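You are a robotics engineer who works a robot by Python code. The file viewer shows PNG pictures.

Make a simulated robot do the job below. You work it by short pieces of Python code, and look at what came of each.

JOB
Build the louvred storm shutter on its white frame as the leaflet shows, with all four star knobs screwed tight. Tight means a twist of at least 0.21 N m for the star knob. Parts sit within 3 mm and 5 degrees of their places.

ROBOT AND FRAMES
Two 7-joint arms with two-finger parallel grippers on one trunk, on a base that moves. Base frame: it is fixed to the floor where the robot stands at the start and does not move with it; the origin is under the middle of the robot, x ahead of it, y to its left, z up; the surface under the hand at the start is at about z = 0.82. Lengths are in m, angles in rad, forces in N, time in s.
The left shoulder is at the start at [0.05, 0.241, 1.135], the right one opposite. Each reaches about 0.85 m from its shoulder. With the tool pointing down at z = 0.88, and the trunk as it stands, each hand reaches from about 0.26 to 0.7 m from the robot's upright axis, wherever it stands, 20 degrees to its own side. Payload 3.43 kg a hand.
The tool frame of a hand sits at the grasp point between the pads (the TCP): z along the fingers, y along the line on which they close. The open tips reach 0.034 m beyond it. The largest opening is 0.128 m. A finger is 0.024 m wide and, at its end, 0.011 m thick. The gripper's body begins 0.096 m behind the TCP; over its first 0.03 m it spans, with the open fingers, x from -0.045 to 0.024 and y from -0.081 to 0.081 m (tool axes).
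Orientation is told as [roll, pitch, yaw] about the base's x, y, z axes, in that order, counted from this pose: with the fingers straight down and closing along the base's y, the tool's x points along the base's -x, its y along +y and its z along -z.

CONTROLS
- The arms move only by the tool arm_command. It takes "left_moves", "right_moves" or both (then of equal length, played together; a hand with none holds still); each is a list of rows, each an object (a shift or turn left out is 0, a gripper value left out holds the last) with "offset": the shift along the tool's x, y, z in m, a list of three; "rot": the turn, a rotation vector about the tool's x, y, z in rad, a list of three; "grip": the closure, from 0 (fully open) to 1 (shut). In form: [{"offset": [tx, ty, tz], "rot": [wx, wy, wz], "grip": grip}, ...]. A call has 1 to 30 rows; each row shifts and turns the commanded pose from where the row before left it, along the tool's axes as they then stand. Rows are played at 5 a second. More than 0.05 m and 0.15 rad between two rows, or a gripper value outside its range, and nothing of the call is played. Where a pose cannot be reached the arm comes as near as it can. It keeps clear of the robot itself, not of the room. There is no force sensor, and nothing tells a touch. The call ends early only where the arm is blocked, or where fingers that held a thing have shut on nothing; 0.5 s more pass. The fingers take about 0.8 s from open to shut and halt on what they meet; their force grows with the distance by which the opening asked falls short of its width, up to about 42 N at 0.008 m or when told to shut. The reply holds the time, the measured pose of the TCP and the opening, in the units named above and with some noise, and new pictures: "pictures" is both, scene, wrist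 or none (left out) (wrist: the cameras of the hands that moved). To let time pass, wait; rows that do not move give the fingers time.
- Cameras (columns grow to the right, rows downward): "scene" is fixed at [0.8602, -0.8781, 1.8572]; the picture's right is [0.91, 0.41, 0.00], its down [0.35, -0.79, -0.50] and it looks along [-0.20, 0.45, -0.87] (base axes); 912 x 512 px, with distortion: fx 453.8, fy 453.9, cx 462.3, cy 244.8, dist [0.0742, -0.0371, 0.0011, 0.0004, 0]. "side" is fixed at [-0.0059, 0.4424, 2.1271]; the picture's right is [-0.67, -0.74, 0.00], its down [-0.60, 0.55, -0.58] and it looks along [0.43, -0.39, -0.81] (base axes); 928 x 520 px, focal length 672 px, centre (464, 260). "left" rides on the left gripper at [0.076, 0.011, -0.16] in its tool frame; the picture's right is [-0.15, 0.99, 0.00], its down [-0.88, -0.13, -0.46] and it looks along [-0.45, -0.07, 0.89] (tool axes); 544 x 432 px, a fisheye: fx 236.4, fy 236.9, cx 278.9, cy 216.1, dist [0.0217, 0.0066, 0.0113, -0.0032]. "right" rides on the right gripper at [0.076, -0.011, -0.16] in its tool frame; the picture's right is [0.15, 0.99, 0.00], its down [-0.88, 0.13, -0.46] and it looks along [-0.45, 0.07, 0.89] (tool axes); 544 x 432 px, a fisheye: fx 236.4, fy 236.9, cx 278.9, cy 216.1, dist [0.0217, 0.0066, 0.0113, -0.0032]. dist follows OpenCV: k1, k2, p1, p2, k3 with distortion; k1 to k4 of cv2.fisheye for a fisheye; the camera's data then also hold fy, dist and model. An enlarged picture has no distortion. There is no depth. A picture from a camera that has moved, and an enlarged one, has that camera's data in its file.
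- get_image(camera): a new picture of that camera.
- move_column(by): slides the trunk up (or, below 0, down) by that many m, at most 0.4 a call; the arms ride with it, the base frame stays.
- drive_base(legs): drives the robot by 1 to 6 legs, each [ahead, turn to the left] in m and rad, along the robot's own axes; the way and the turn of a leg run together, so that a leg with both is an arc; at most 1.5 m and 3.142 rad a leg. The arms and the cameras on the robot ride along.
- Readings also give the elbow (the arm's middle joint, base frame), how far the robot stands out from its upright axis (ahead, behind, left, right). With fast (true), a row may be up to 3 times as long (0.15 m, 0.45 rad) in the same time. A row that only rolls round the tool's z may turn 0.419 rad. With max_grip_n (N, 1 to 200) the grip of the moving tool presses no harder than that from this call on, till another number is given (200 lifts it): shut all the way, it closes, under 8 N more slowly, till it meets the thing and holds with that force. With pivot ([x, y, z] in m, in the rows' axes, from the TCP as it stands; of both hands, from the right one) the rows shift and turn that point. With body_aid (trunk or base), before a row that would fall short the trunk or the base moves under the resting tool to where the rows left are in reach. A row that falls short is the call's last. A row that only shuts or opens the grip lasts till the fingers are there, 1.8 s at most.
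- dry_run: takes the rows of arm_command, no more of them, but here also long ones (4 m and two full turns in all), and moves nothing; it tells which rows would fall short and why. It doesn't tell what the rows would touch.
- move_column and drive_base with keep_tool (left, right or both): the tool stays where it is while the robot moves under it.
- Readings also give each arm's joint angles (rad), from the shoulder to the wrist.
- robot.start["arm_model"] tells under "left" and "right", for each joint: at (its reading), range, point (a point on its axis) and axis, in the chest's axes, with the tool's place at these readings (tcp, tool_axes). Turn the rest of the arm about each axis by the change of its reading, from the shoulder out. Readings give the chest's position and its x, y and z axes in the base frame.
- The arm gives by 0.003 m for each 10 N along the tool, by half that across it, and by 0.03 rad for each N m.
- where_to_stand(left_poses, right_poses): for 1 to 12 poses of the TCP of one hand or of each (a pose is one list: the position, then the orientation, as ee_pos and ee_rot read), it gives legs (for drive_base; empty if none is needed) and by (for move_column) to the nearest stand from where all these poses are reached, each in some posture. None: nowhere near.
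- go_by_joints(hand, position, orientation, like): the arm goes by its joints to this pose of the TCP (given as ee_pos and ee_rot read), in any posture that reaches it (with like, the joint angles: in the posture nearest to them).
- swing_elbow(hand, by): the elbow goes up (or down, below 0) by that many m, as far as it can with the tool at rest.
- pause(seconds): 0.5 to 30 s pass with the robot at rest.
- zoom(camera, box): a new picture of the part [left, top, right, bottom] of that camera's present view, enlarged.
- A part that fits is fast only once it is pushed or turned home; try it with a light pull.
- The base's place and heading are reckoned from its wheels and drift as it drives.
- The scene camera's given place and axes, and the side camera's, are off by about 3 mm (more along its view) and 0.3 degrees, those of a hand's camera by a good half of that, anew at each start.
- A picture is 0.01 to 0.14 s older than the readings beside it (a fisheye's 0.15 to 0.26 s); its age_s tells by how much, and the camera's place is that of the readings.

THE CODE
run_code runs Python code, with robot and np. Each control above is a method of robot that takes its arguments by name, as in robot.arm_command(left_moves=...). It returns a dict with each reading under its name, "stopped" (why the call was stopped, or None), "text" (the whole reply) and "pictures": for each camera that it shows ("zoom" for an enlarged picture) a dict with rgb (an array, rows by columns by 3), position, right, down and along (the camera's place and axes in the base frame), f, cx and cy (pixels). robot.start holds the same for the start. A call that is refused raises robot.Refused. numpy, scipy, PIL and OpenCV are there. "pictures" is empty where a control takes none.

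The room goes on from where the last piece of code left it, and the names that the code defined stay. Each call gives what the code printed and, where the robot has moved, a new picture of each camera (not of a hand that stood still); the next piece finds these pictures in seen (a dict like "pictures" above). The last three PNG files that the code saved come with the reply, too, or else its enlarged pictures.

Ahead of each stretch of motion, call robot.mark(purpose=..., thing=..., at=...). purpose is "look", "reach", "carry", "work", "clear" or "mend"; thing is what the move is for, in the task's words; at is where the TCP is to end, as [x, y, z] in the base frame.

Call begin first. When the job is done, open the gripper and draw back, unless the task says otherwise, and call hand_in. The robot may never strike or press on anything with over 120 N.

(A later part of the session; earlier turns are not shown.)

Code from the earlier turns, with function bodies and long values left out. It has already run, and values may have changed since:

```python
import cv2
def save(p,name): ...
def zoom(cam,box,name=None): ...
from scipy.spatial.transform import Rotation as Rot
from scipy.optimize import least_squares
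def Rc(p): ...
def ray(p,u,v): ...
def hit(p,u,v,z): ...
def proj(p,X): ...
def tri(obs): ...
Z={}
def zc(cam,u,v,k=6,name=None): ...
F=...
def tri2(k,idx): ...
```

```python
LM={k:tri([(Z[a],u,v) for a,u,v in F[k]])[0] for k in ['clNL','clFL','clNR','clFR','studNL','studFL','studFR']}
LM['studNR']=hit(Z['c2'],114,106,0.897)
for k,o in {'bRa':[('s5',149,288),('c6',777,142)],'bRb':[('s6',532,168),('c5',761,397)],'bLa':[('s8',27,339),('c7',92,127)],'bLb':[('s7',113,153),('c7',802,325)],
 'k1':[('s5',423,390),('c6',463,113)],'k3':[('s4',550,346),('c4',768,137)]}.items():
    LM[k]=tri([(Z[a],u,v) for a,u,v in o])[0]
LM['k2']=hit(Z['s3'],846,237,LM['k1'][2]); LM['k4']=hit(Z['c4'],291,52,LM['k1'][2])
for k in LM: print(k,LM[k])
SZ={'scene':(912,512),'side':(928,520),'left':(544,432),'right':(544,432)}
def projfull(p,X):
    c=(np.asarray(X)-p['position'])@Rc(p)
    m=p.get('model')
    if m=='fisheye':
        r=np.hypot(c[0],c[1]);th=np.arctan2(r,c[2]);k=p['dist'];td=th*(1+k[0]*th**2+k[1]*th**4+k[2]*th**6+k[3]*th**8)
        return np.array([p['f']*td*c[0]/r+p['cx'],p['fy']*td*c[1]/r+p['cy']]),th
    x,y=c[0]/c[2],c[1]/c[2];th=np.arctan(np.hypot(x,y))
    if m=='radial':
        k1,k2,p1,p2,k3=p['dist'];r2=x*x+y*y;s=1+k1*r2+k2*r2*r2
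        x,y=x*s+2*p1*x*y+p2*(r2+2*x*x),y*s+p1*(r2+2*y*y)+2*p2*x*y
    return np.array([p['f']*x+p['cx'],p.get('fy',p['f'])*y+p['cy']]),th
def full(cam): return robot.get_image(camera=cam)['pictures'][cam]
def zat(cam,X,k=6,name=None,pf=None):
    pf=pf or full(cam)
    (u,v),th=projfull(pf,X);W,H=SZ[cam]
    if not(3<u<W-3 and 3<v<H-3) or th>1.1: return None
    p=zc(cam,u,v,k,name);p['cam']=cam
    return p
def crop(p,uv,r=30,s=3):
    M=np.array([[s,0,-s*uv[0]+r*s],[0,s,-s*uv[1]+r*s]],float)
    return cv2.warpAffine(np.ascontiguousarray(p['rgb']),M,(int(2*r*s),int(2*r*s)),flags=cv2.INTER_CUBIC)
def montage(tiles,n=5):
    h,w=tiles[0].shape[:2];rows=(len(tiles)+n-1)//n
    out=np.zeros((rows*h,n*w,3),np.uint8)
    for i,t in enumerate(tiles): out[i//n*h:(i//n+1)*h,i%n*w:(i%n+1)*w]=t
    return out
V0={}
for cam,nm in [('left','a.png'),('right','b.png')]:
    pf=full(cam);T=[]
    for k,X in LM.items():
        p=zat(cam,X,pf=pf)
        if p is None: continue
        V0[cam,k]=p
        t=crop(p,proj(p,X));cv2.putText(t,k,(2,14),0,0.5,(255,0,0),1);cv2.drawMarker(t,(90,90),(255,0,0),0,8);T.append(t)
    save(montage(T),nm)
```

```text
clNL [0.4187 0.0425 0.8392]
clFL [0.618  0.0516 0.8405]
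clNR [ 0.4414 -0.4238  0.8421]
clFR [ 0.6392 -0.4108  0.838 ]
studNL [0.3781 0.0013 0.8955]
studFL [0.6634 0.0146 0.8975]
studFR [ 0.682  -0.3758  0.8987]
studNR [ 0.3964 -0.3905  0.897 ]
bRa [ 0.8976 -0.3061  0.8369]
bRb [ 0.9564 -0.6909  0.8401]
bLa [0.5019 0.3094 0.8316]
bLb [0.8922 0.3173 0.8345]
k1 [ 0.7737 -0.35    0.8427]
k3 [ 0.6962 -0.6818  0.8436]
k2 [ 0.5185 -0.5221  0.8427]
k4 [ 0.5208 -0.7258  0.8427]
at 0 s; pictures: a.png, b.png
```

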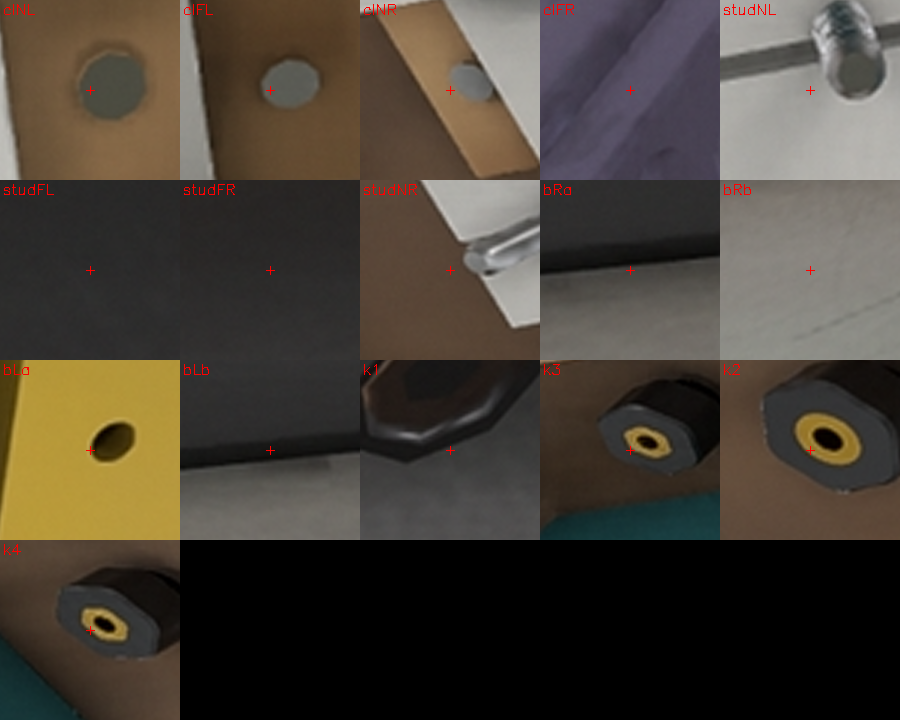

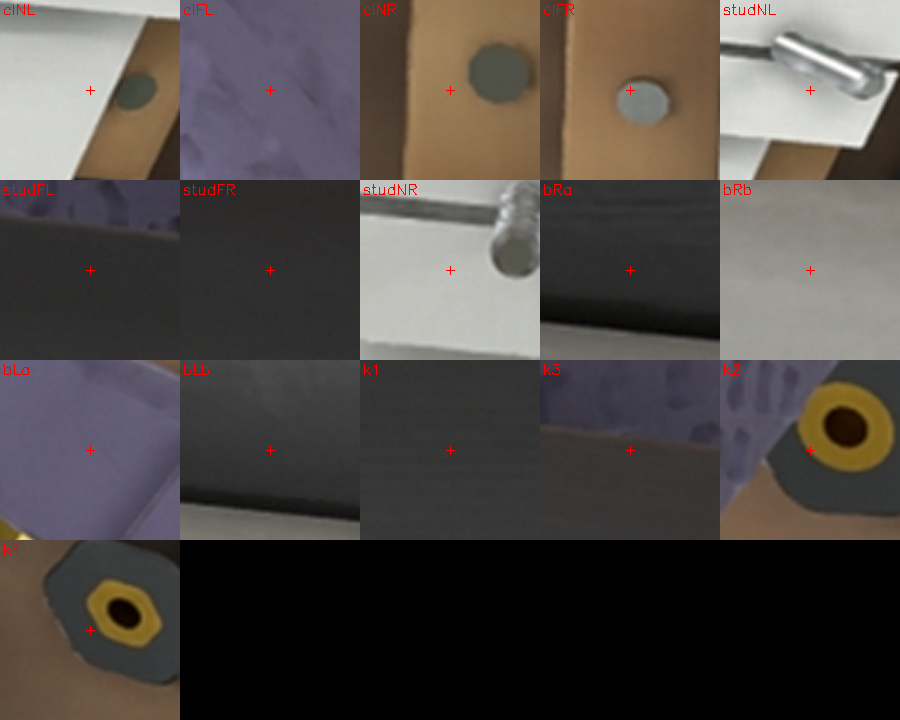

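```python
zc('side',850,40,6,'c.png')
for cam,nm in [('scene','a.png'),('side','b.png')]:
    pf=full(cam);T=[]
    for k,X in LM.items():
        p=zat(cam,X,pf=pf)
        if p is None: continue
        V0[cam,k]=p
        t=crop(p,proj(p,X));cv2.putText(t,k,(2,14),0,0.5,(255,0,0),1);cv2.drawMarker(t,(90,90),(255,0,0),0,8);T.append(t)
    save(montage(T),nm)
```

```text
at 0 s; pictures: c.png, a.png, b.png
```

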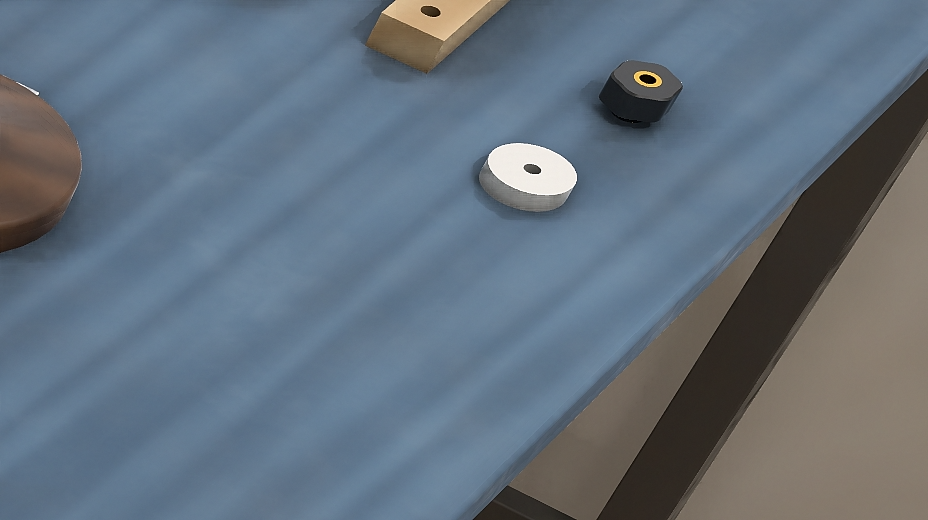

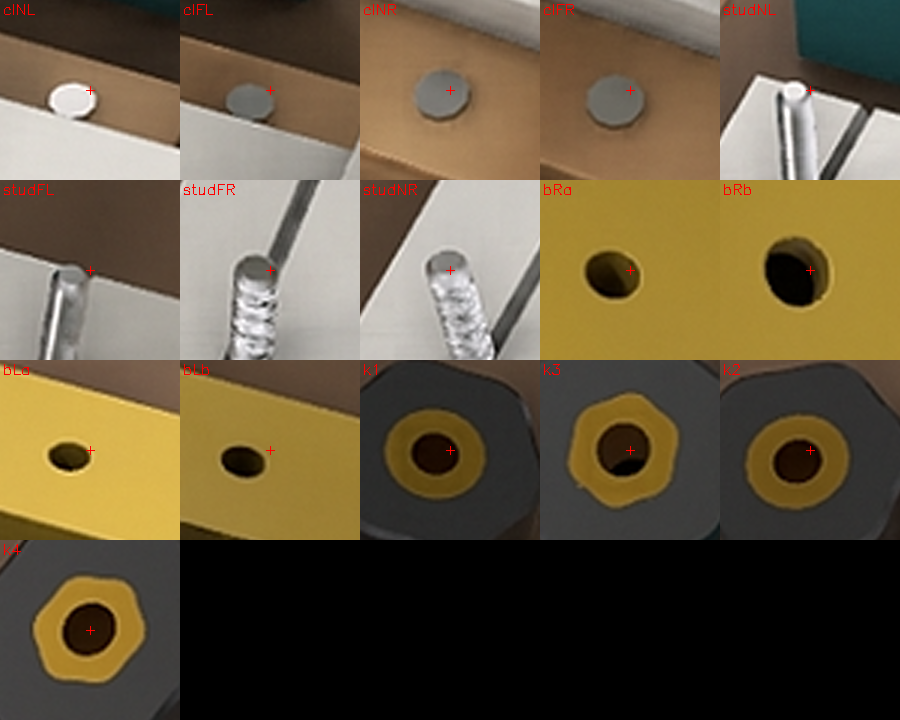

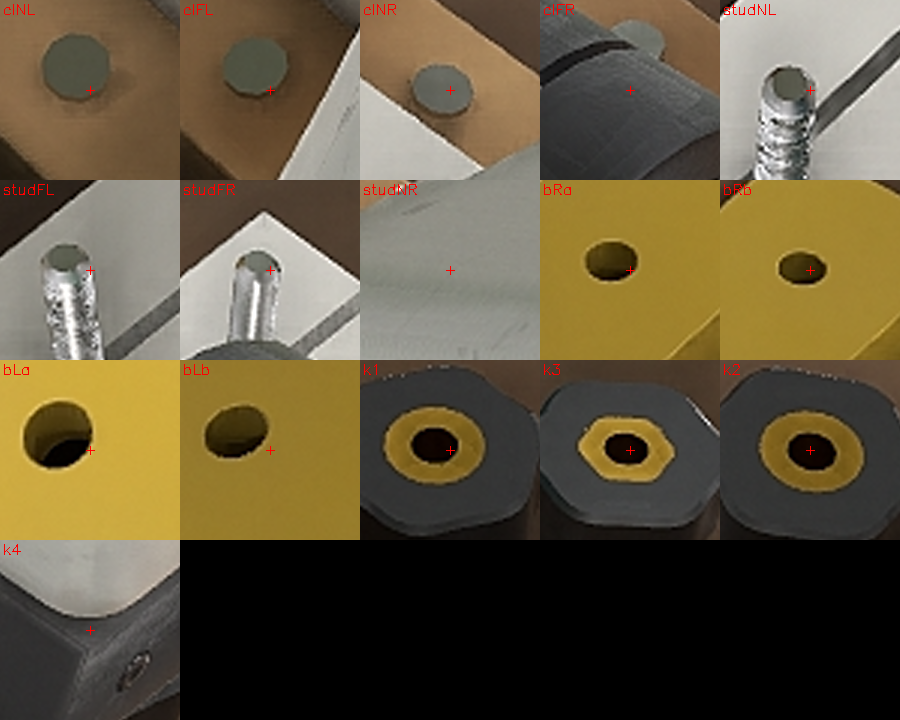

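```python
keys0=list(LM.keys()); LM0={k:v.copy() for k,v in LM.items()}
picks={'left':{'clNL':(112.5,86),'clFL':(290.5,83.5),'clNR':(472,82),'studNL':(855,73),'studNR':(475,260),'bLa':(113,441.5),'k3':(648,442),'k2':(827.5,439),'k4':(105,624)},
'right':{'clNL':(135,91),'clNR':(498.5,73),'clFR':(643,101.5),'studNL':(872,83),'studNR':(514,254),'k2':(846,427),'k4':(124,612.5)},
'scene':{'clNL':(72.5,100),'clFL':(250,102),'clNR':(441,93),'clFR':(615,100),'studNL':(793,91),'studFL':(70,274),'studFR':(256,269),'studNR':(446,264.5),'bRa':(612,275),'bRb':(797,272),'bLa':(69.5,456.5),'bLb':(243,462),'k1':(435.5,454),'k3':(623.5,450),'k2':(797.5,461.5),'k4':(89,629)},
'side':{'clNL':(76,66),'clFL':(255,65.5),'clNR':(442.5,88),'studNL':(790,82),'studFL':(65,258),'studFR':(258,262),'bRa':(611,261),'bRb':(802.5,268.5),'bLa':(58,435),'bLb':(237,431),'k1':(434.5,445.5),'k3':(626.5,449),'k2':(812,451)}}
OBS=[]   # (view id, cam, stand, meta, key, u, v, sigma)
def meta(p): return {k:p[k] for k in ['position','right','down','along','f','cx','cy']}
for cam,d in picks.items():
    for k,(x,y) in d.items():
        p=V0[cam,k];c=proj(p,LM0[k])
        OBS.append(dict(view=cam+'0',cam=cam,stand=0,p=meta(p),key=k,uv=c+(np.array([x%180,y%180])-90)/3,s=0.8 if 'stud' in k else 0.4))
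def rz(a): return np.array([[np.cos(a),-np.sin(a),0],[np.sin(a),np.cos(a),0],[0,0,1]])
def rv(v): return Rot.from_rotvec(v).as_matrix()
P={'frame':np.array([0.53,-0.186,0.047]),'stud':np.array([0.143,0.195,0.897]),'cl':np.array([0.1,0.232,0.84]),'zb':np.array([0.835]),'zk':np.array([0.843])}
for c in SZ: P['cam_'+c]=np.zeros(6)
for k in ['bRa','bRb','bLa','bLb','k1','k2','k3','k4']: P[k]=LM[k][:2].copy()
def f2w(x,P_=None):
    P_=P_ or P; f=P_['frame']; return np.asarray(x,float)@rz(f[2]).T+np.array([f[0],f[1],0])
def w2f(x):
    f=P['frame']; return (np.asarray(x,float)-np.array([f[0],f[1],0]))@rz(f[2])
def lm(k,P_=None):
    P_=P_ or P
    if k[:2]=='cl' or k[:4]=='stud':
        d=P_[k[:-2]];return f2w([d[0]*(1 if k[-2]=='F' else -1),d[1]*(1 if k[-1]=='L' else -1),d[2]],P_)
    if len(P_[k])==3: return P_[k]
    return np.r_[P_[k],P_['zb' if k[0]=='b' else 'zk']]
STANDC={0:np.zeros(3)}
def standT(s,P_=None):
    P_=P_ or P
    d=P_.get('stand%d'%s,np.zeros(3));c=STANDC[s];R=rz(d[2]);return R,c-R@c+np.array([d[0],d[1],0])
def corr(p,cam,view=None,stand=0,P_=None):
    P_=P_ or P
    R=p['_R'] if '_R' in p else Rc(p); p['_R']=R
    d=P_['cam_'+cam].copy()
    if view and 'v_'+view in P_: d=d+P_['v_'+view]
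    o=np.array(p['position'])+R@d[:3];R=R@rv(d[3:])
    if cam in('left','right'):
        Rs,ts=standT(stand,P_);o=Rs@o+ts;R=Rs@R
    q={k:v for k,v in p.items() if k!='_R'};q.update(position=o,right=R[:,0],down=R[:,1],along=R[:,2],R=R);return q
def pj(q,X):
    c=(np.atleast_2d(X)-q['position'])@q['R']
    return np.squeeze(np.stack([q['f']*c[:,0]/c[:,2]+q['cx'],q['f']*c[:,1]/c[:,2]+q['cy']],1))
EXTRA=[]
def BA(verbose=True):
    for o in OBS:
        if o['cam'] in('left','right'):
            P.setdefault('v_'+o['view'],np.zeros(6))
            if o['stand']>0:P.setdefault('stand%d'%o['stand'],np.zeros(3))
    ks=list(P);ix=np.cumsum([0]+[len(P[k]) for k in ks])
    un=lambda x:{k:x[ix[i]:ix[i+1]] for i,k in enumerate(ks)}
    def res(x):
        Q=un(x);r=[];cache={};L={}
        for o in OBS:
            if o['view'] not in cache: cache[o['view']]=corr(o['p'],o['cam'],o['view'],o['stand'],Q)
            if o['key'] not in L: L[o['key']]=lm(o['key'],Q)
            q=cache[o['view']];c=(L[o['key']]-q['position'])@q['R'];p=o['p']
            r+=[(p['f']*c[0]/c[2]+p['cx']-o['uv'][0])/o['s'],(p['f']*c[1]/c[2]+p['cy']-o['uv'][1])/o['s']]
        for k in ks:
            if k in('cam_scene','cam_side'): r+=list(Q[k]/np.array([.003,.003,.005,.005,.005,.005]))
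            elif k[:4]=='cam_': r+=list(Q[k]/np.array([.0015,.0015,.0025,.003,.003,.003]))
            elif k[:2]=='v_': r+=list(Q[k]/np.array([.0006]*3+[.0007]*3))
            elif k[:5]=='stand': r+=list(Q[k]/np.array([.02,.02,.03]))
        for e in EXTRA: r+=list(e(Q))
        return np.array(r)
    s=least_squares(res,np.concatenate([P[k] for k in ks]),x_scale=1e-3,loss='soft_l1',f_scale=2.5)
    P.update({k:v.copy() for k,v in un(s.x).items()})
    sd=un(np.sqrt(np.diag(np.linalg.pinv(s.jac.T@s.jac))))
    rr=s.fun[:2*len(OBS)].reshape(-1,2)
    print('rms',np.sqrt((rr**2).mean()),'bad',[(o['view'],o['key'],r.round(1)) for o,r in zip(OBS,rr) if np.abs(r).max()>3])
    if verbose:
        for k in ks:
            if k[:2]!='v_' or verbose==2: print(k,P[k],sd[k])
BA(2)
```

```text
rms 0.3415691931737442 bad []
frame [ 0.528  -0.1825  0.0468] [0.0013 0.0011 0.0016]
stud [0.1434 0.1958 0.8967] [0.0004 0.0006 0.002 ]
cl [0.0999 0.2328 0.8403] [0.0003 0.0007 0.0021]
zb [0.8326] [0.0022]
zk [0.8389] [0.0021]
cam_scene [ 0.0009 -0.0015 -0.0044  0.0015  0.001   0.0021] [0.0019 0.0019 0.0028 0.0006 0.001  0.0014]
cam_side [-0.0004  0.001   0.0004 -0.0029  0.0001 -0.0021] [0.0018 0.0015 0.0033 0.0007 0.001  0.0014]
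cam_left [-0.0008 -0.0004 -0.0011  0.0009  0.0019  0.0022] [0.0012 0.0012 0.0016 0.0013 0.0011 0.0015]
cam_right [ 0.0002  0.0003  0.0021  0.0014 -0.0038 -0.0012] [0.0012 0.0012 0.0016 0.0016 0.0013 0.0015]
bRa [ 0.8976 -0.3017] [0.002  0.0015]
bRb [ 0.957  -0.6888] [0.0023 0.002 ]
bLa [0.5002 0.3142] [0.0015 0.0018]
bLb [0.8919 0.3225] [0.0022 0.0021]
k1 [ 0.7728 -0.3456] [0.0018 0.0014]
k2 [ 0.5159 -0.5195] [0.0014 0.0015]
k3 [ 0.6947 -0.6789] [0.0017 0.0019]
k4 [ 0.5183 -0.7228] [0.0015 0.0019]
v_left0 [-0.0001 -0.0001 -0.0001  0.      0.0001  0.0001] [0.0006 0.0006 0.0006 0.0007 0.0007 0.0007]
v_right0 [ 0.      0.0001  0.0001  0.0001 -0.0002 -0.0001] [0.0006 0.0006 0.0006 0.0007 0.0007 0.0007]
at 0 s; pictures: none, as the robot has not moved
```

```python
CAMOF={'s':'side','c':'scene','l':'left','r':'right'}
def C(k):
    p=Z[k];cam=p.get('cam',CAMOF.get(k[0]));return corr(p,cam,p.get('view',cam+'0'),p.get('stand',0))
def T(*o): return tri([(C(a),u,v) for a,u,v in o])
for k,o in F.items(): X,e=T(*o);print(k,w2f(X),e)
print('bottom corner',w2f(T(('s2',445,478),('s2',445,478.1))[0]))
def ortho(q,o,ex,ey,w,h,s=0.00025):
    # frame coordinates: origin o at top-left, ex right, ey down
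    pts=np.array([[0,0],[w,0],[w,h],[0,h]],float)
    X=f2w(np.array(o)+pts[:,:1]*np.array(ex)+pts[:,1:]*np.array(ey))
    Hm=cv2.getPerspectiveTransform(pj(q,X).astype(np.float32),(pts/s).astype(np.float32))
    return cv2.warpPerspective(np.ascontiguousarray(q['rgb']),Hm,(int(w/s),int(h/s)),flags=cv2.INTER_CUBIC)
def hitf(q,u,v,ax,val):
    o,d=ray(q,u,v);o2=w2f(o);d2=w2f(o+d)-o2;return o2+d2*(val-o2[ax])/d2[ax]
print('table z from frame corners',hitf(C('s2'),445,478,0,-0.161),hitf(C('s2'),445,478,1,0.22),hitf(C('c2'),766,464,1,-0.22),hitf(C('c2'),80,227,1,-0.22))
S={'L1':([('s8',885,204),('c1',146,111),('l2',316,91)],[('s1',104,461),('c1',663,252),('l2',345,472)]),
'L2':([('c1',258,32),('l2',444,123)],[('s7',841,306),('c1',765,177)]),
'R2':([('s5',724,238),('c6',245,312)],[('s4',597,158),('c4',787,378)]),
'R3':([('s5',584,273),('c6',361,213)],[('s4',468,188),('c5',256,174)]),
'R4':([('s5',614,106),('c6',431,438)],[('s4',484,43),('c5',322,467)])}
for k,(a,b) in S.items():
    A,ea=T(*a);B,eb=T(*b);print(k,A,B,ea,eb,np.linalg.norm(A-B))
print('R1',hit(C('c4'),68,167,0.872),hit(C('c4'),795,462,0.872))
save(ortho(C('s1'),[0.125,0.23,0.885],[0,-1,0],[0,0,-1],0.22,0.075,0.0002),'a.png')
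Z['c8']=zc('scene',410,205,6);Z['c9']=zc('scene',430,145,6)
save(np.vstack([ortho(C('c9'),[-0.125,0.22,0.885],[0,-1,0],[0,0,-1],0.22,0.075,0.0002),ortho(C('c8'),[-0.125,0.0,0.885],[0,-1,0],[0,0,-1],0.22,0.075,0.0002)]),'b.png')
Z['l3']=zc('left',265,265,6);Z['l4']=zc('left',215,272,6);Z['r2']=zc('right',300,265,6);Z['r3']=zc('right',350,265,6)
save(np.vstack([ortho(C('l3'),[0.125,0.22,0.885],[0,-1,0],[0,0,-1],0.22,0.075,0.0002),ortho(C('r2'),[0.125,0.0,0.885],[0,-1,0],[0,0,-1],0.22,0.075,0.0002)]),'c.png')
```

```text
studNL [-0.1431  0.1958  0.8964] [0.0002, 0.0002]
studNLb [-0.1433  0.1965  0.871 ] [0.0008, 0.0008]
studFL [0.1433 0.1958 0.8965] [0.0001, 0.0001]
studFLb [0.1434 0.1963 0.8713] [0.0003, 0.0003]
studFR [ 0.1435 -0.1958  0.8958] [0.0001, 0.0001]
clNL [-0.1001  0.233   0.8399] [0.0001, 0.0001, 0.0002]
clFL [0.0999 0.2328 0.8403] [0.0003, 0.0005, 0.0003]
clNR [-0.0999 -0.2325  0.8405] [0.0002, 0.0002]
clFR [ 0.1001 -0.2329  0.84  ] [0.0, 0.0]
cNL [-0.1612  0.2195  0.8722] [0.0005, 0.0003, 0.0007]
cNLi [-0.1249  0.2194  0.8727] [0.0003, 0.0004, 0.0002]
cFL [0.1615 0.2188 0.873 ] [0.0, 0.0]
cFLi [0.1251 0.2188 0.8724] [0.0003, 0.0003]
cFR [ 0.1618 -0.2198  0.8724] [0.0003, 0.0003]
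cFRi [ 0.1255 -0.2203  0.8727] [0.0003, 0.0003]
bottom corner [-0.5043  0.6498  2.1261]
table z from frame corners [-0.161   0.2182  0.8174] [-0.1624  0.22    0.8229] [ 0.1625 -0.22    0.8226] [-0.1616 -0.22    0.8217]
L1 [0.3347 0.0856 0.8705] [0.6127 0.1004 0.8702] [0.0008, 0.0011, 0.0011] [0.0001, 0.0003, 0.0002] 0.2783886539926151
L2 [0.3634 0.1628 0.8696] [0.6417 0.1697 0.8704] [0.0005, 0.0005] [0.0004, 0.0004] 0.27839845730783136
R2 [ 0.7289 -0.4781  0.871 ] [ 0.7414 -0.7558  0.8701] [0.0006, 0.0006] [0.0001, 0.0001] 0.27794974784558296
R3 [ 0.7545 -0.4203  0.871 ] [ 0.7677 -0.6984  0.8698] [0.0004, 0.0004] [0.0004, 0.0004] 0.2784234399817378
R4 [ 0.8139 -0.4974  0.8719] [ 0.8268 -0.7756  0.8697] [0.0006, 0.0006] [0.0002, 0.0002] 0.2785064792388795
R1 [ 0.4786 -0.7952  0.872 ] [ 0.7558 -0.779   0.872 ]
at 0 s; pictures: a.png, b.png, c.png
```

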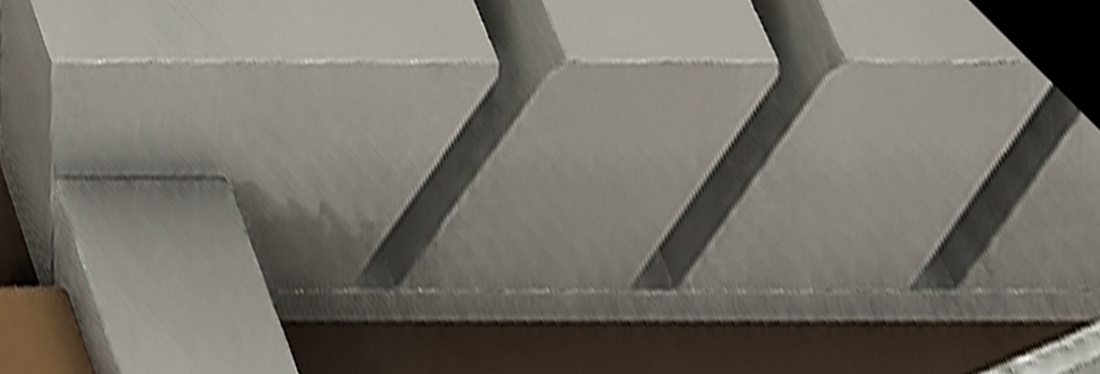

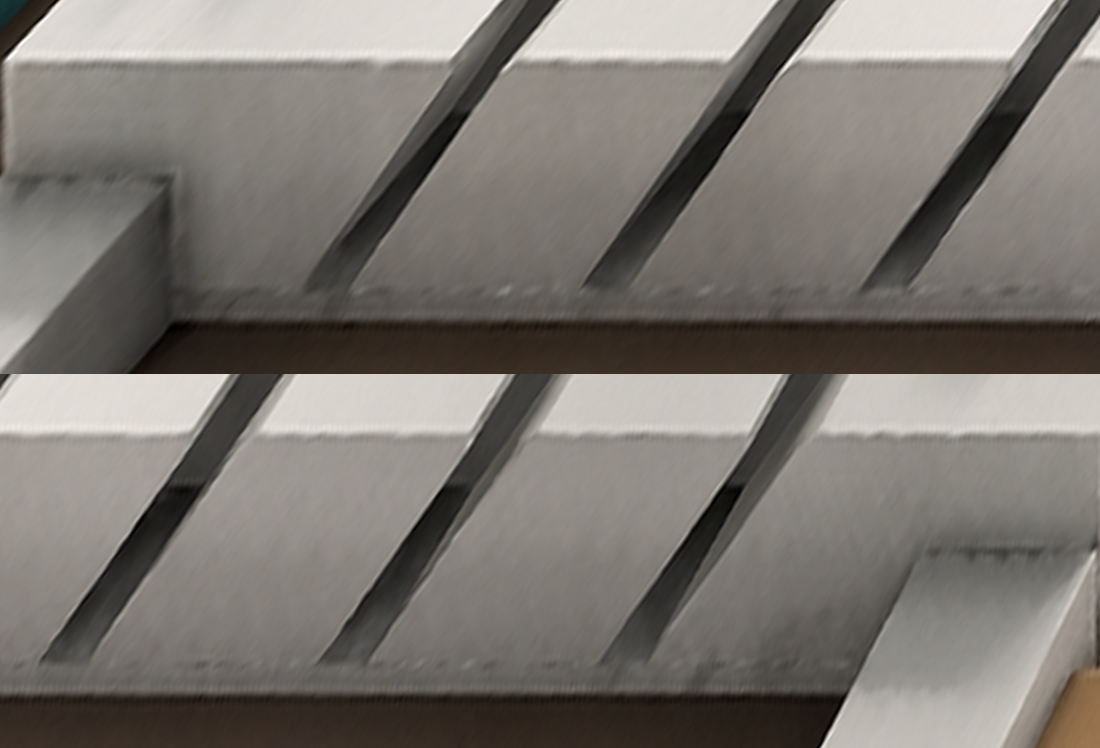

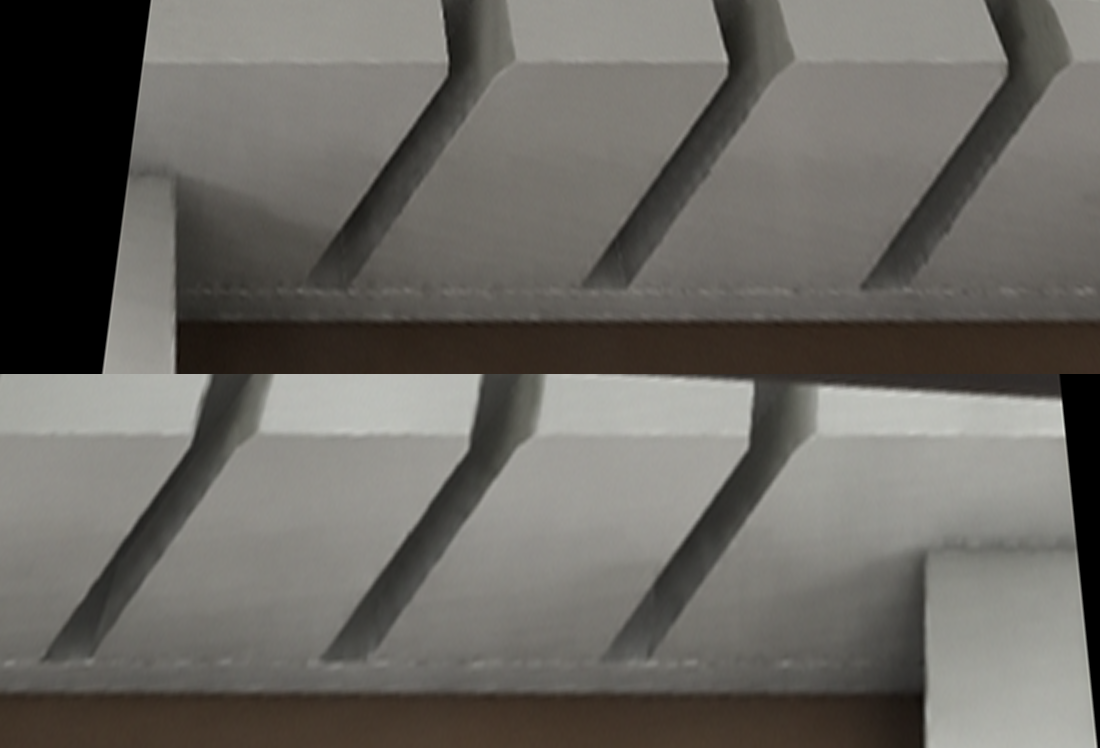

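```python
def orthow(q,o,ex,ey,w,h,s):
    pts=np.array([[0,0],[w,0],[w,h],[0,h]],float)
    X=np.array(o)+pts[:,:1]*np.array(ex)+pts[:,1:]*np.array(ey)
    Hm=cv2.getPerspectiveTransform(pj(q,X).astype(np.float32),(pts/s).astype(np.float32))
    return cv2.warpPerspective(np.ascontiguousarray(q['rgb']),Hm,(int(round(w/s)),int(round(h/s))),flags=cv2.INTER_CUBIC)
def top(q,X,yaw=None,w=0.03,s=0.0001,lab=''):
    yaw=P['frame'][2] if yaw is None else yaw
    ex=rz(yaw)[:,0];ey=-rz(yaw)[:,1]
    t=orthow(q,np.array(X)-ex*w/2-ey*w/2,ex,ey,w,w,s);n=t.shape[0]//2
    cv2.drawMarker(t,(n,n),(255,0,0),0,10);cv2.putText(t,lab,(2,14),0,0.5,(255,0,0),1);return t
zt=0.8726
tl=[top(C('s1'),f2w([0.14,0.1236,zt]),lab='side far'),top(C('c3'),f2w([0.14,0.0116,zt]),lab='scene far'),top(C('s2'),f2w([-0.14,0.1236,zt]),lab='side near'),
top(C('c5'),[0.7414,-0.7558,0.8703],lab='R2 end'),top(C('c5'),[0.8268,-0.7756,0.8703],lab='R4 end'),top(C('c6'),[0.8139,-0.4974,0.8703],lab='R4 other'),
top(C('c5'),lm('bRb'),lab='hole'),top(C('s2'),lm('studNL'),lab='stud'),top(C('c4'),lm('k3'),w=0.045,s=0.00015,lab='k3')]
save(montage(tl,3),'a.png')
save(np.vstack([ortho(C('c2'),[0.11,-0.2197,0.9],[1,0,0],[0,0,-1],0.07,0.09,0.0002).transpose(1,0,2),ortho(C('s2'),[-0.18,0.2195,0.9],[1,0,0],[0,0,-1],0.07,0.09,0.0002).transpose(1,0,2)]).transpose(1,0,2),'b.png')
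A=np.array([0.7289,-0.4781,0.871]);B=np.array([0.7414,-0.7558,0.871]);e=(B-A)/np.linalg.norm(B-A);n=np.cross([0,0,1],e)
save(orthow(C('s5'),A-n*0.02+[0,0,0.009],n,np.array([0,0,-1.]),0.04,0.07,0.0001),'c.png')
```

```text
at 0 s; pictures: a.png, b.png, c.png
```

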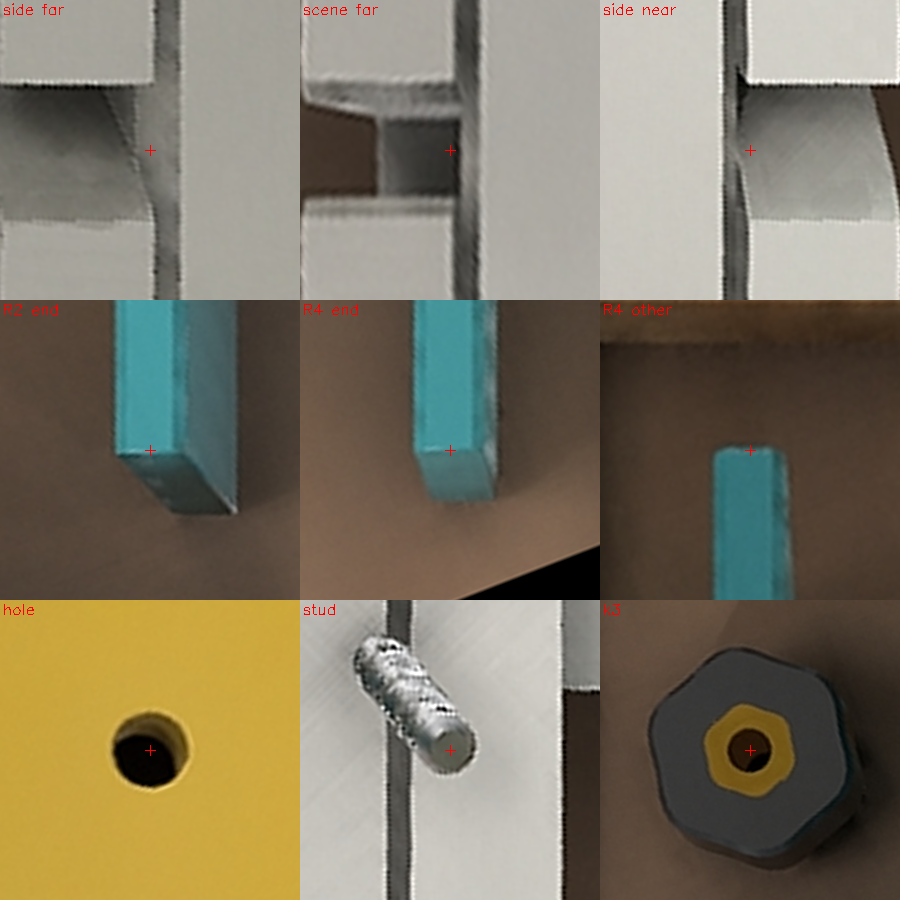

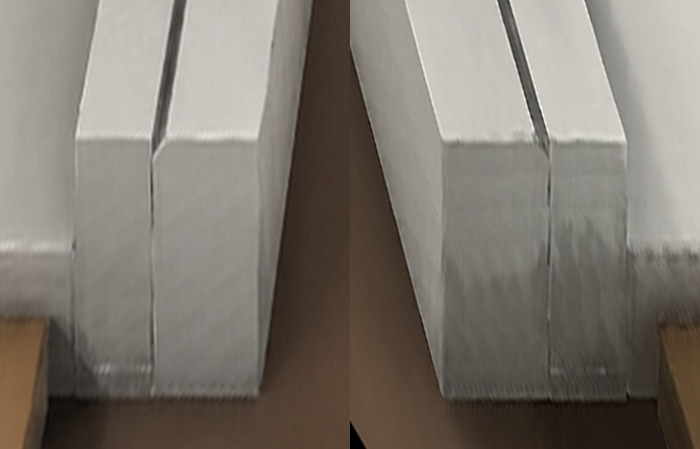

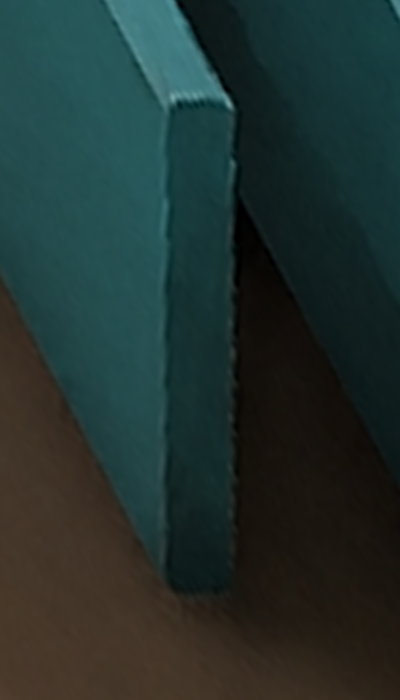

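```python
Z['c10']=zoom('scene',[230,0,480,280],'a.png')
Z['l5']=zoom('left',[170,0,370,130],'b.png')
Z['r4']=zoom('right',[300,0,540,150],'c.png')
pf=full('scene');ps=full('side')
def unproj_full(p,u,v):
    K=np.array([[p['f'],0,p['cx']],[0,p.get('fy',p['f']),p['cy']],[0,0,1]])
    if p.get('model')=='fisheye': x=cv2.fisheye.undistortPoints(np.array([[[u,v]]],float),K,p['dist'])[0,0]
    else: x=cv2.undistortPoints(np.array([[[u,v]]],float),K,p.get('dist',np.zeros(5)))[0,0]
    return x[0]*p['f']+p['cx'],x[1]*p['f']+p['cy']
qf=corr(pf,'scene');qs=corr(ps,'side')
for uv in [(264,385),(472,38),(657,81),(551,508)]: print('table',hit(qf,*unproj_full(pf,*uv),0.8205))
for a,b in [((634,44),(240,249)),((609,168),(393,136)),((528,213),(446,241))]:
    print('leaflet',tri([(qf,*unproj_full(pf,*a)),(qs,*b)]))
print('leaflet base',hit(qs,316,360,0.8205),hit(qs,259,310,0.8205),hit(qf,*unproj_full(pf,597,232),0.8205))
print('blue',tri([(qf,*unproj_full(pf,205,484)),(qs,800,172)]),hit(qs,588,45,0.82),hit(qf,*unproj_full(pf,205,484),0.82))
h=np.pi/2
for nm,kw in {'barR':dict(right_poses=[[0.927,-0.495,0.855,0,0,h+0.15]]),
 'barR+frame':dict(right_poses=[[0.927,-0.495,0.855,0,0,h+0.15],[0.671,-0.176,0.91,0,0,h+0.047]]),
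 'slatsR':dict(right_poses=[[0.617,-0.787,0.88,0,0,0.06],[0.82,-0.636,0.88,0,0,-h],[0.53,-0.2,0.88,0.6,0,0.047],[0.53,-0.35,0.88,0.6,0,0.047]]),
 'barL':dict(left_poses=[[0.696,0.318,0.855,0,0,0.02],[0.385,-0.189,0.91,0,0,-h+0.047]])}.items():
    print(nm,robot.where_to_stand(**kw)['text'])
```

```text
table [ 0.3632 -0.8385  0.8205]
table [0.3114 0.4452 0.8205]
table [0.9499 0.4842 0.8205]
table [ 1.0175 -0.8045  0.8205]
leaflet (array([0.8444, 0.2495, 1.0867]), [0.0011, 0.0011])
leaflet (array([ 0.8941, -0.1635,  1.0792]), [0.0005, 0.0005])
leaflet (array([ 0.7442, -0.1778,  0.8319]), [0.0014, 0.0014])
leaflet base [0.6961 0.2353 0.8205] [0.8862 0.2587 0.8205] [ 0.9325 -0.1525  0.8205]
blue (array([ 0.325 , -1.0638,  0.7633]), [0.024, 0.024]) [ 1.0244 -1.007   0.82  ] [ 0.3739 -1.0407  0.82  ]
barR legs: [[0.0, -1.293], [0.546, 0.0], [0.0, 2.864]]
by: -0.1
barR+frame legs: [[0.0, -1.25], [0.4743, 0.0], [0.0, 2.82]]
by: -0.1
slatsR legs: [[0.0, -1.107], [0.3354, 0.0], [0.0, 1.368]]
by: 0.0
barL legs: [[0.15, 0.0], [0.0, -0.262]]
by: 0.0
at 0 s; pictures: scene, side, a.png, b.png, c.png
```

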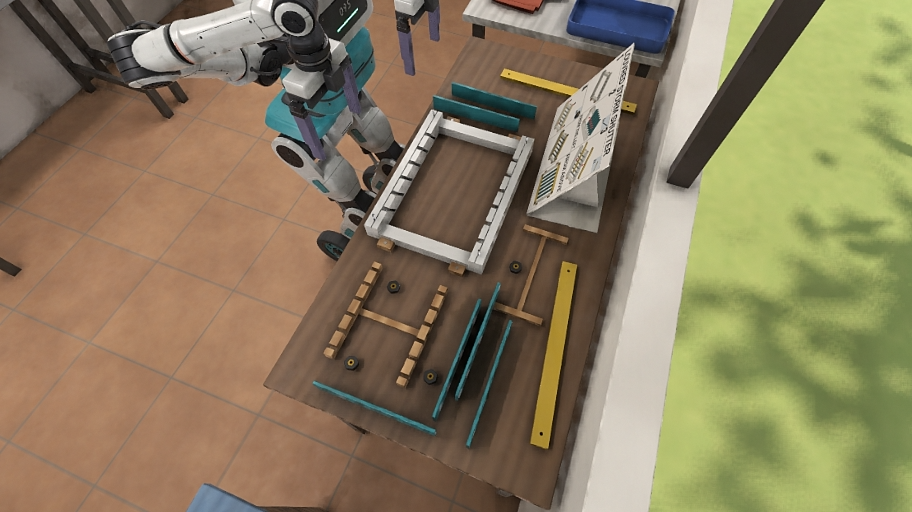

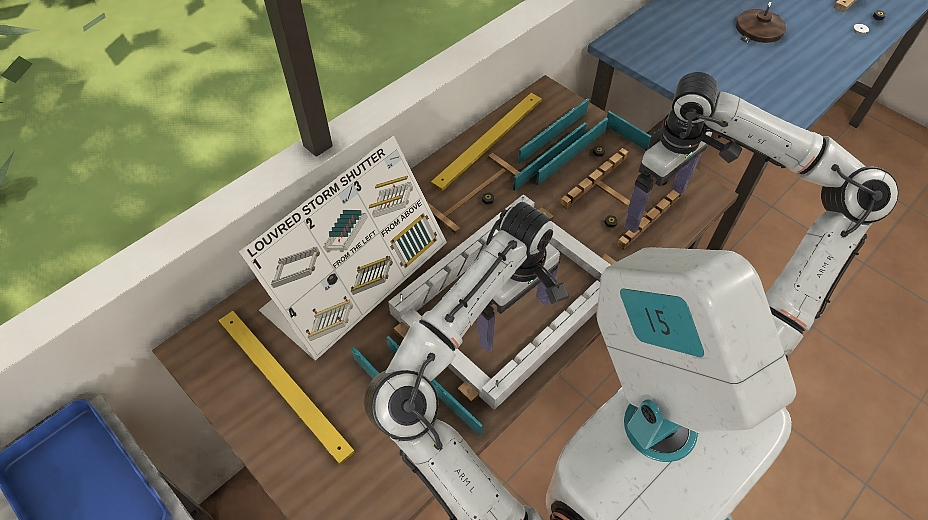

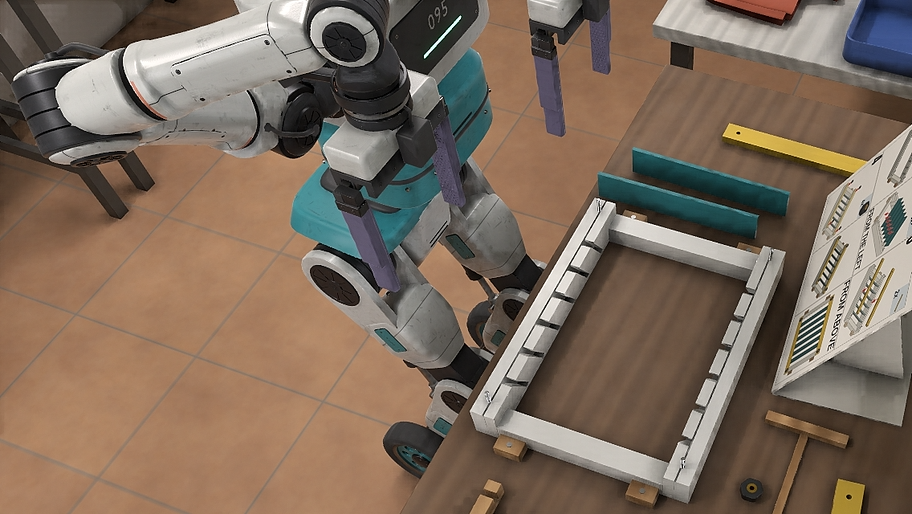

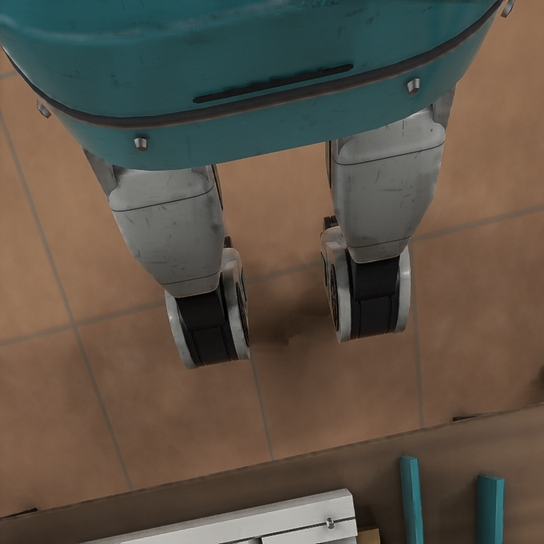

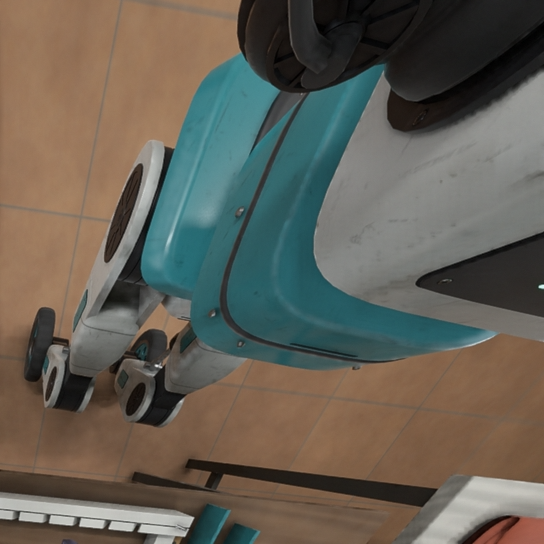

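```python
for a,b in [((43,108),(213,314)),((141,144),(241,344)),((414,86),(356,367)),((196,100),(318,353)),((215,364),(68,410)),((375,336),(152,426))]:
    print(T(('l5',*a),('r4',*b)))
print('hip disc',T(('c10',333,283),('r4',125,210)),'wheel',T(('c10',408,455),('r4',35,345)),'knee',T(('c10',457,402),('r4',52,386)))
print('hip front corner',T(('c10',385,245),('r4',152,282)))
AM=robot.start['arm_model']
def fk(hand,q,allp=False):
    m=AM[hand];R=np.eye(3);t=np.zeros(3);pts=[];axs=[]
    for i in range(7):
        a=np.array(m['axis'][i]);a/=np.linalg.norm(a);p=np.array(m['point'][i])
        pts.append(R@p+t);axs.append(R@a)
        Ri=rv(a*(q[i]-m['at'][i]));t=R@(p-Ri@p)+t;R=R@Ri
    tcp=R@np.array(m['tcp'])+t;Rt=R@np.array(m['tool_axes']).T
    return (tcp,Rt,np.array(pts),np.array(axs)) if allp else (tcp,Rt)
for e in [0.035,0.2,0.35,0.5,0.7,1,2.2,2.4,2.513]:
    q=np.array(AM['left']['at']);q[3]=e;_,_,pts,_=fk('left',q,True);print(e,np.linalg.norm(pts[5]-pts[1]))
Z['c11']=zoom('scene',[250,20,400,170],'a.png')
Z['s9']=zoom('side',[520,330,860,520],'b.png')
Z['r5']=zoom('right',[60,60,330,200],'c.png')
```

```text
(array([ 0.1188, -0.1271,  0.936 ]), [0.0003, 0.0003])
(array([ 0.139 , -0.0781,  0.9343]), [0.0002, 0.0002])
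(array([0.1384, 0.0778, 0.9325]), [0.0001, 0.0001])
(array([ 0.1542, -0.0373,  0.9923]), [0.0002, 0.0002])
(array([ 0.1855, -0.1282,  0.4596]), [0.0017, 0.0017])
(array([0.1877, 0.126 , 0.4614]), [0.0004, 0.0004])
hip disc (array([-0.0756, -0.1858,  0.6893]), [0.0009, 0.0009]) wheel (array([-0.0275, -0.2277,  0.1691]), [0.0136, 0.0136]) knee (array([ 0.1269, -0.1857,  0.4262]), [0.0048, 0.0048])
hip front corner (array([ 0.0495, -0.1524,  0.8065]), [0.0022, 0.0022])
0.035 0.6106512921160969
0.2 0.6109845996921065
0.35 0.607681509240604
0.5 0.6009627471545992
0.7 0.5867592200515299
1 0.5545252987883331
2.2 0.3124189299861668
2.4 0.2584303601704324
2.513 0.22675846579622977
at 0 s; pictures: a.png, b.png, c.png
```

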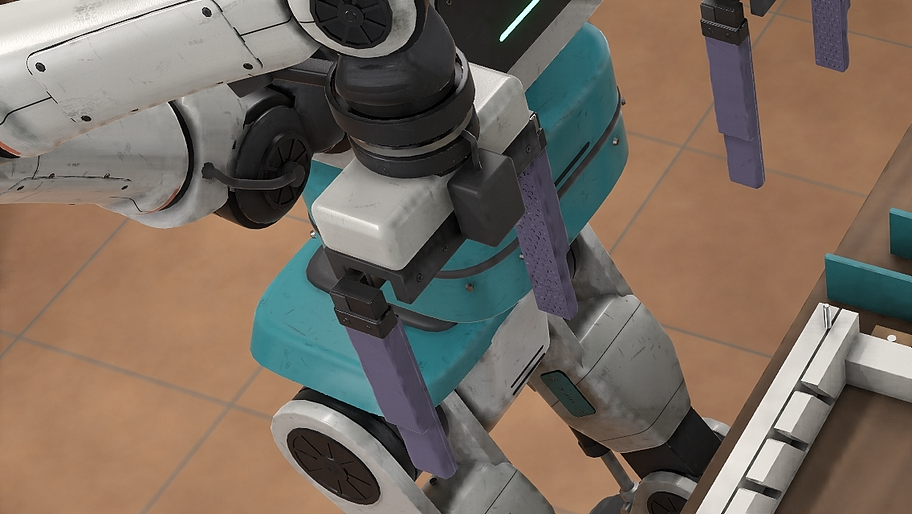

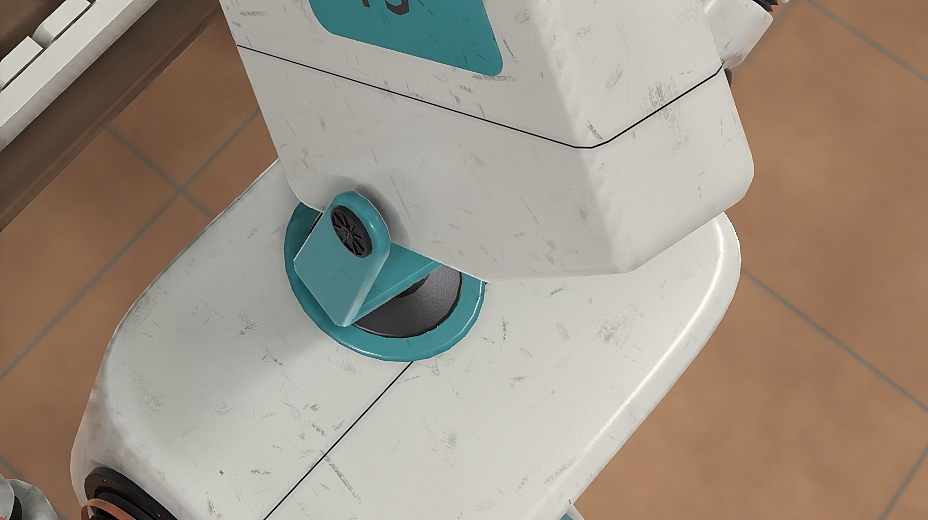

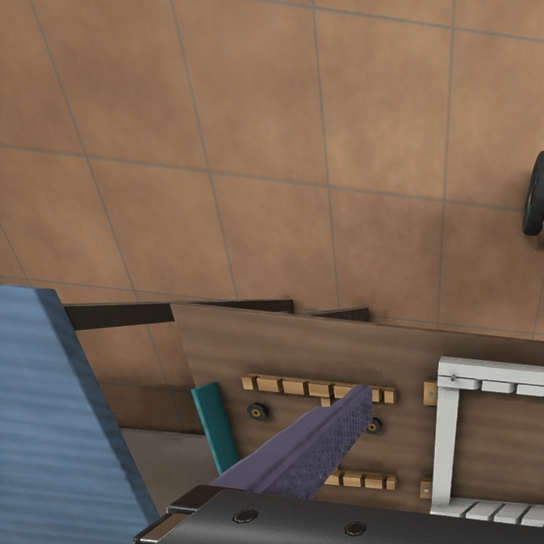

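```python
R0=np.diag([-1.,1,-1]);SL=np.radians(34.5)
def Rt(yaw,roll=0,pitch=0): return rz(yaw)@rv([0,pitch,0])@rv([roll,0,0])@R0
def ikswivel(hand,pos,R,stand,q0,dz=0,sw=np.radians(np.arange(-30,100,15))):
    Rb=rz(stand[2]);p=Rb.T@(np.array(pos)-[stand[0],stand[1],1.135+dz]);Rl=Rb.T@R;out=[];rg=np.array(AM[hand]['range'])
    q=np.array(q0,float)
    for s in sw:
        def res(q):
            t,Rr,pts,_=fk(hand,q,True);a=pts[5]-pts[1];a/=np.linalg.norm(a);e=pts[3]-pts[1];e=e-a*(a@e);e/=np.linalg.norm(e)
            o=np.cross([0,0,1],a)*(1 if hand=='left' else -1);o/=np.linalg.norm(o);u=np.array([0,0,1.])-a*a[2];u/=np.linalg.norm(u)
            return np.r_[(t-p)*3,Rot.from_matrix(Rr@Rl.T).as_rotvec(),0.3*(e-o*np.cos(s)-u*np.sin(s))]
        r=least_squares(res,np.array(q0,float),max_nfev=60);q=r.x
        m=np.minimum(q-rg[:,0],rg[:,1]-q);out.append((round(np.degrees(s)),round(float(m.min()),2) if r.cost<1e-8 else None,int(m.argmin())+1))
    return out
def groove(i,s):  # point on the groove's mid-plane, s along the slant from the mouth (down positive)
    return f2w([0,0.1236-0.056*i+s*np.sin(SL),ZT()-s*np.cos(SL)])
def ZT(): return P['stud'][2]-0.0241
fy=P['frame'][2]
for hd in [-32,-40,-48]:
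    st=(0,0,np.radians(hd));print(hd)
    for nm,pos,R in [('L1',[0.474,0.093,0.88],Rt(0.05)),('g2pre',groove(1,-0.075),Rt(fy,SL)),('g2',groove(1,-0.006),Rt(fy,SL)),('bar',[0.696,0.318,0.856],Rt(0.02))]:
        print(' ',nm,ikswivel('left',pos,R,st,AM['left']['at']))
```

```text
-32
  L1 [(-30, -0.0, 6), (-15, 0.23, 6), (0, 0.33, 4), (15, 0.15, 3), (30, -0.24, 3), (45, -0.44, 3), (60, -0.58, 3), (75, -0.7, 3), (90, -0.82, 3)]
  g2pre [(-30, -0.27, 6), (-15, -0.2, 6), (0, -0.13, 6), (15, -0.05, 6), (30, 0.03, 6), (45, 0.11, 6), (60, 0.02, 3), (75, -0.22, 3), (90, -0.47, 3)]
  g2 [(-30, -0.27, 6), (-15, -0.17, 6), (0, -0.06, 6), (15, 0.06, 6), (30, 0.18, 6), (45, 0.22, 3), (60, -0.01, 3), (75, -0.24, 3), (90, -0.47, 3)]
  bar [(-30, 0.25, 6), (-15, 0.37, 6), (0, 0.5, 6), (15, 0.49, 3), (30, -0.04, 3), (45, -0.38, 3), (60, -0.62, 3), (75, -0.82, 3), (90, -1.01, 3)]
-40
  L1 [(-30, -0.01, 6), (-15, -3.53, 3), (0, 0.22, 4), (15, -0.78, 3), (30, -0.76, 3), (45, -0.8, 3), (60, -0.85, 3), (75, -0.92, 3), (90, -1.01, 3)]
  g2pre [(-30, -0.38, 6), (-15, -0.27, 6), (0, -0.15, 6), (15, -0.03, 6), (30, 0.09, 6), (45, 0.2, 6), (60, -0.02, 3), (75, -0.25, 3), (90, -0.48, 3)]
  g2 [(-30, -0.34, 6), (-15, -0.21, 6), (0, -0.07, 6), (15, 0.08, 6), (30, 0.22, 6), (45, 0.18, 3), (60, -0.06, 3), (75, -0.28, 3), (90, -0.5, 3)]
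  bar [(-30, -0.26, 1), (-15, -0.35, 3), (0, -0.33, 3), (15, -0.82, 3), (30, -0.81, 3), (45, -0.89, 3), (60, -1.0, 3), (75, -1.11, 3), (90, -1.23, 3)]
-48
  L1 [(-30, -0.02, 6), (-15, 0.13, 4), (0, 0.13, 4), (15, 0.13, 4), (30, 0.13, 4), (45, -1.22, 3), (60, -1.18, 3), (75, -1.19, 3), (90, -1.23, 3)]
  g2pre [(-30, -0.45, 6), (-15, -0.31, 6), (0, -0.16, 6), (15, -0.01, 6), (30, 0.14, 6), (45, 0.15, 3), (60, -0.09, 3), (75, -0.32, 3), (90, -0.53, 3)]
  g2 [(-30, -0.39, 6), (-15, -0.23, 6), (0, -0.07, 6), (15, 0.1, 6), (30, 0.26, 6), (45, 0.1, 3), (60, -0.14, 3), (75, -0.35, 3), (90, -0.56, 3)]
  bar [(-30, -3.09, 1), (-15, 0.35, 6), (0, 0.5, 6), (15, 0.66, 6), (30, 0.72, 2), (45, 0.65, 2), (60, 0.37, 5), (75, 0.06, 5), (90, -0.28, 5)]
at 0 s; pictures: none, as the robot has not moved
```

```python
def rpy(R):
    y,p,r=Rot.from_matrix(R@R0.T).as_euler('ZYX');return np.array([r,p,y])
def pose(p,R): return [float(x) for x in np.r_[p,rpy(R)]]
G=lambda i,s,yaw=0:pose(groove(i,s),Rt(fy,SL)@rz(yaw))
sl=[pose([0.474,0.093,0.88],Rt(0.05)),pose([0.5025,0.166,0.88],Rt(0.02)),G(0,0),G(1,-0.07)]
sr=[pose([0.617,-0.787,0.88],Rt(0.06)),pose([0.82,-0.636,0.88],Rt(-h)),G(2,0),G(5,-0.07)]
bl=[pose([0.696,0.318,0.856],Rt(0.02))];br=[pose([0.927,-0.495,0.856],Rt(-h+0.15))]
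near=[pose(f2w([-0.1434,0,0.91]),Rt(-h+fy))];far=[pose(f2w([0.1434,0,0.91]),Rt(-h+fy))]
kp=lambda k:[pose(lm(k)+[0,0,0.02],Rt(-0.3))]
def W(nm,l,r):
    kw={}
    if l:kw['left_poses']=l
    if r:kw['right_poses']=r
    try: o=robot.where_to_stand(**kw)
    except Exception as e: print(nm,e);return
    x=y=t=0
    if o.get('legs') is None: print(nm,o['text']);return
    for a,b in o['legs']:
        x+=a*np.cos(t+b/2)*np.sinc(b/2/np.pi);y+=a*np.sin(t+b/2)*np.sinc(b/2/np.pi);t+=b
    print(nm,round(x,3),round(y,3),round(np.degrees(t)),o['by'])
W('slats',sl,sr);W('slats+barL',sl+bl,sr);W('lslats+barL',sl+bl,None);W('slats+barR',sl,sr+br+far)
W('knobs R only',None,sum([kp(k) for k in ['k1','k2','k3','k4','studNL','studNR','studFL','studFR']],[]))
W('knobs LR',sum([kp(k) for k in ['k1','k2','studNL','studFL']],[]),sum([kp(k) for k in ['k3','k4','studNR','studFR']],[]))
W('knobs LR2',sum([kp(k) for k in ['k4','k2','studNL','studFL']],[]),sum([kp(k) for k in ['k3','k1','studNR','studFR']],[]))
W('barL by right+far',None,bl+far)
```

```text
slats 0.15 -0.375 15 0.0
slats+barL legs: None
by: None
lslats+barL 0.075 -0.075 -30 0.0
slats+barR legs: None
by: None
knobs R only 0.075 -0.225 60 -0.2
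knobs LR legs: None
by: None
knobs LR2 legs: None
by: None
barL by right+far 0.075 0.15 60 0.0
at 0 s; pictures: scene, side
```

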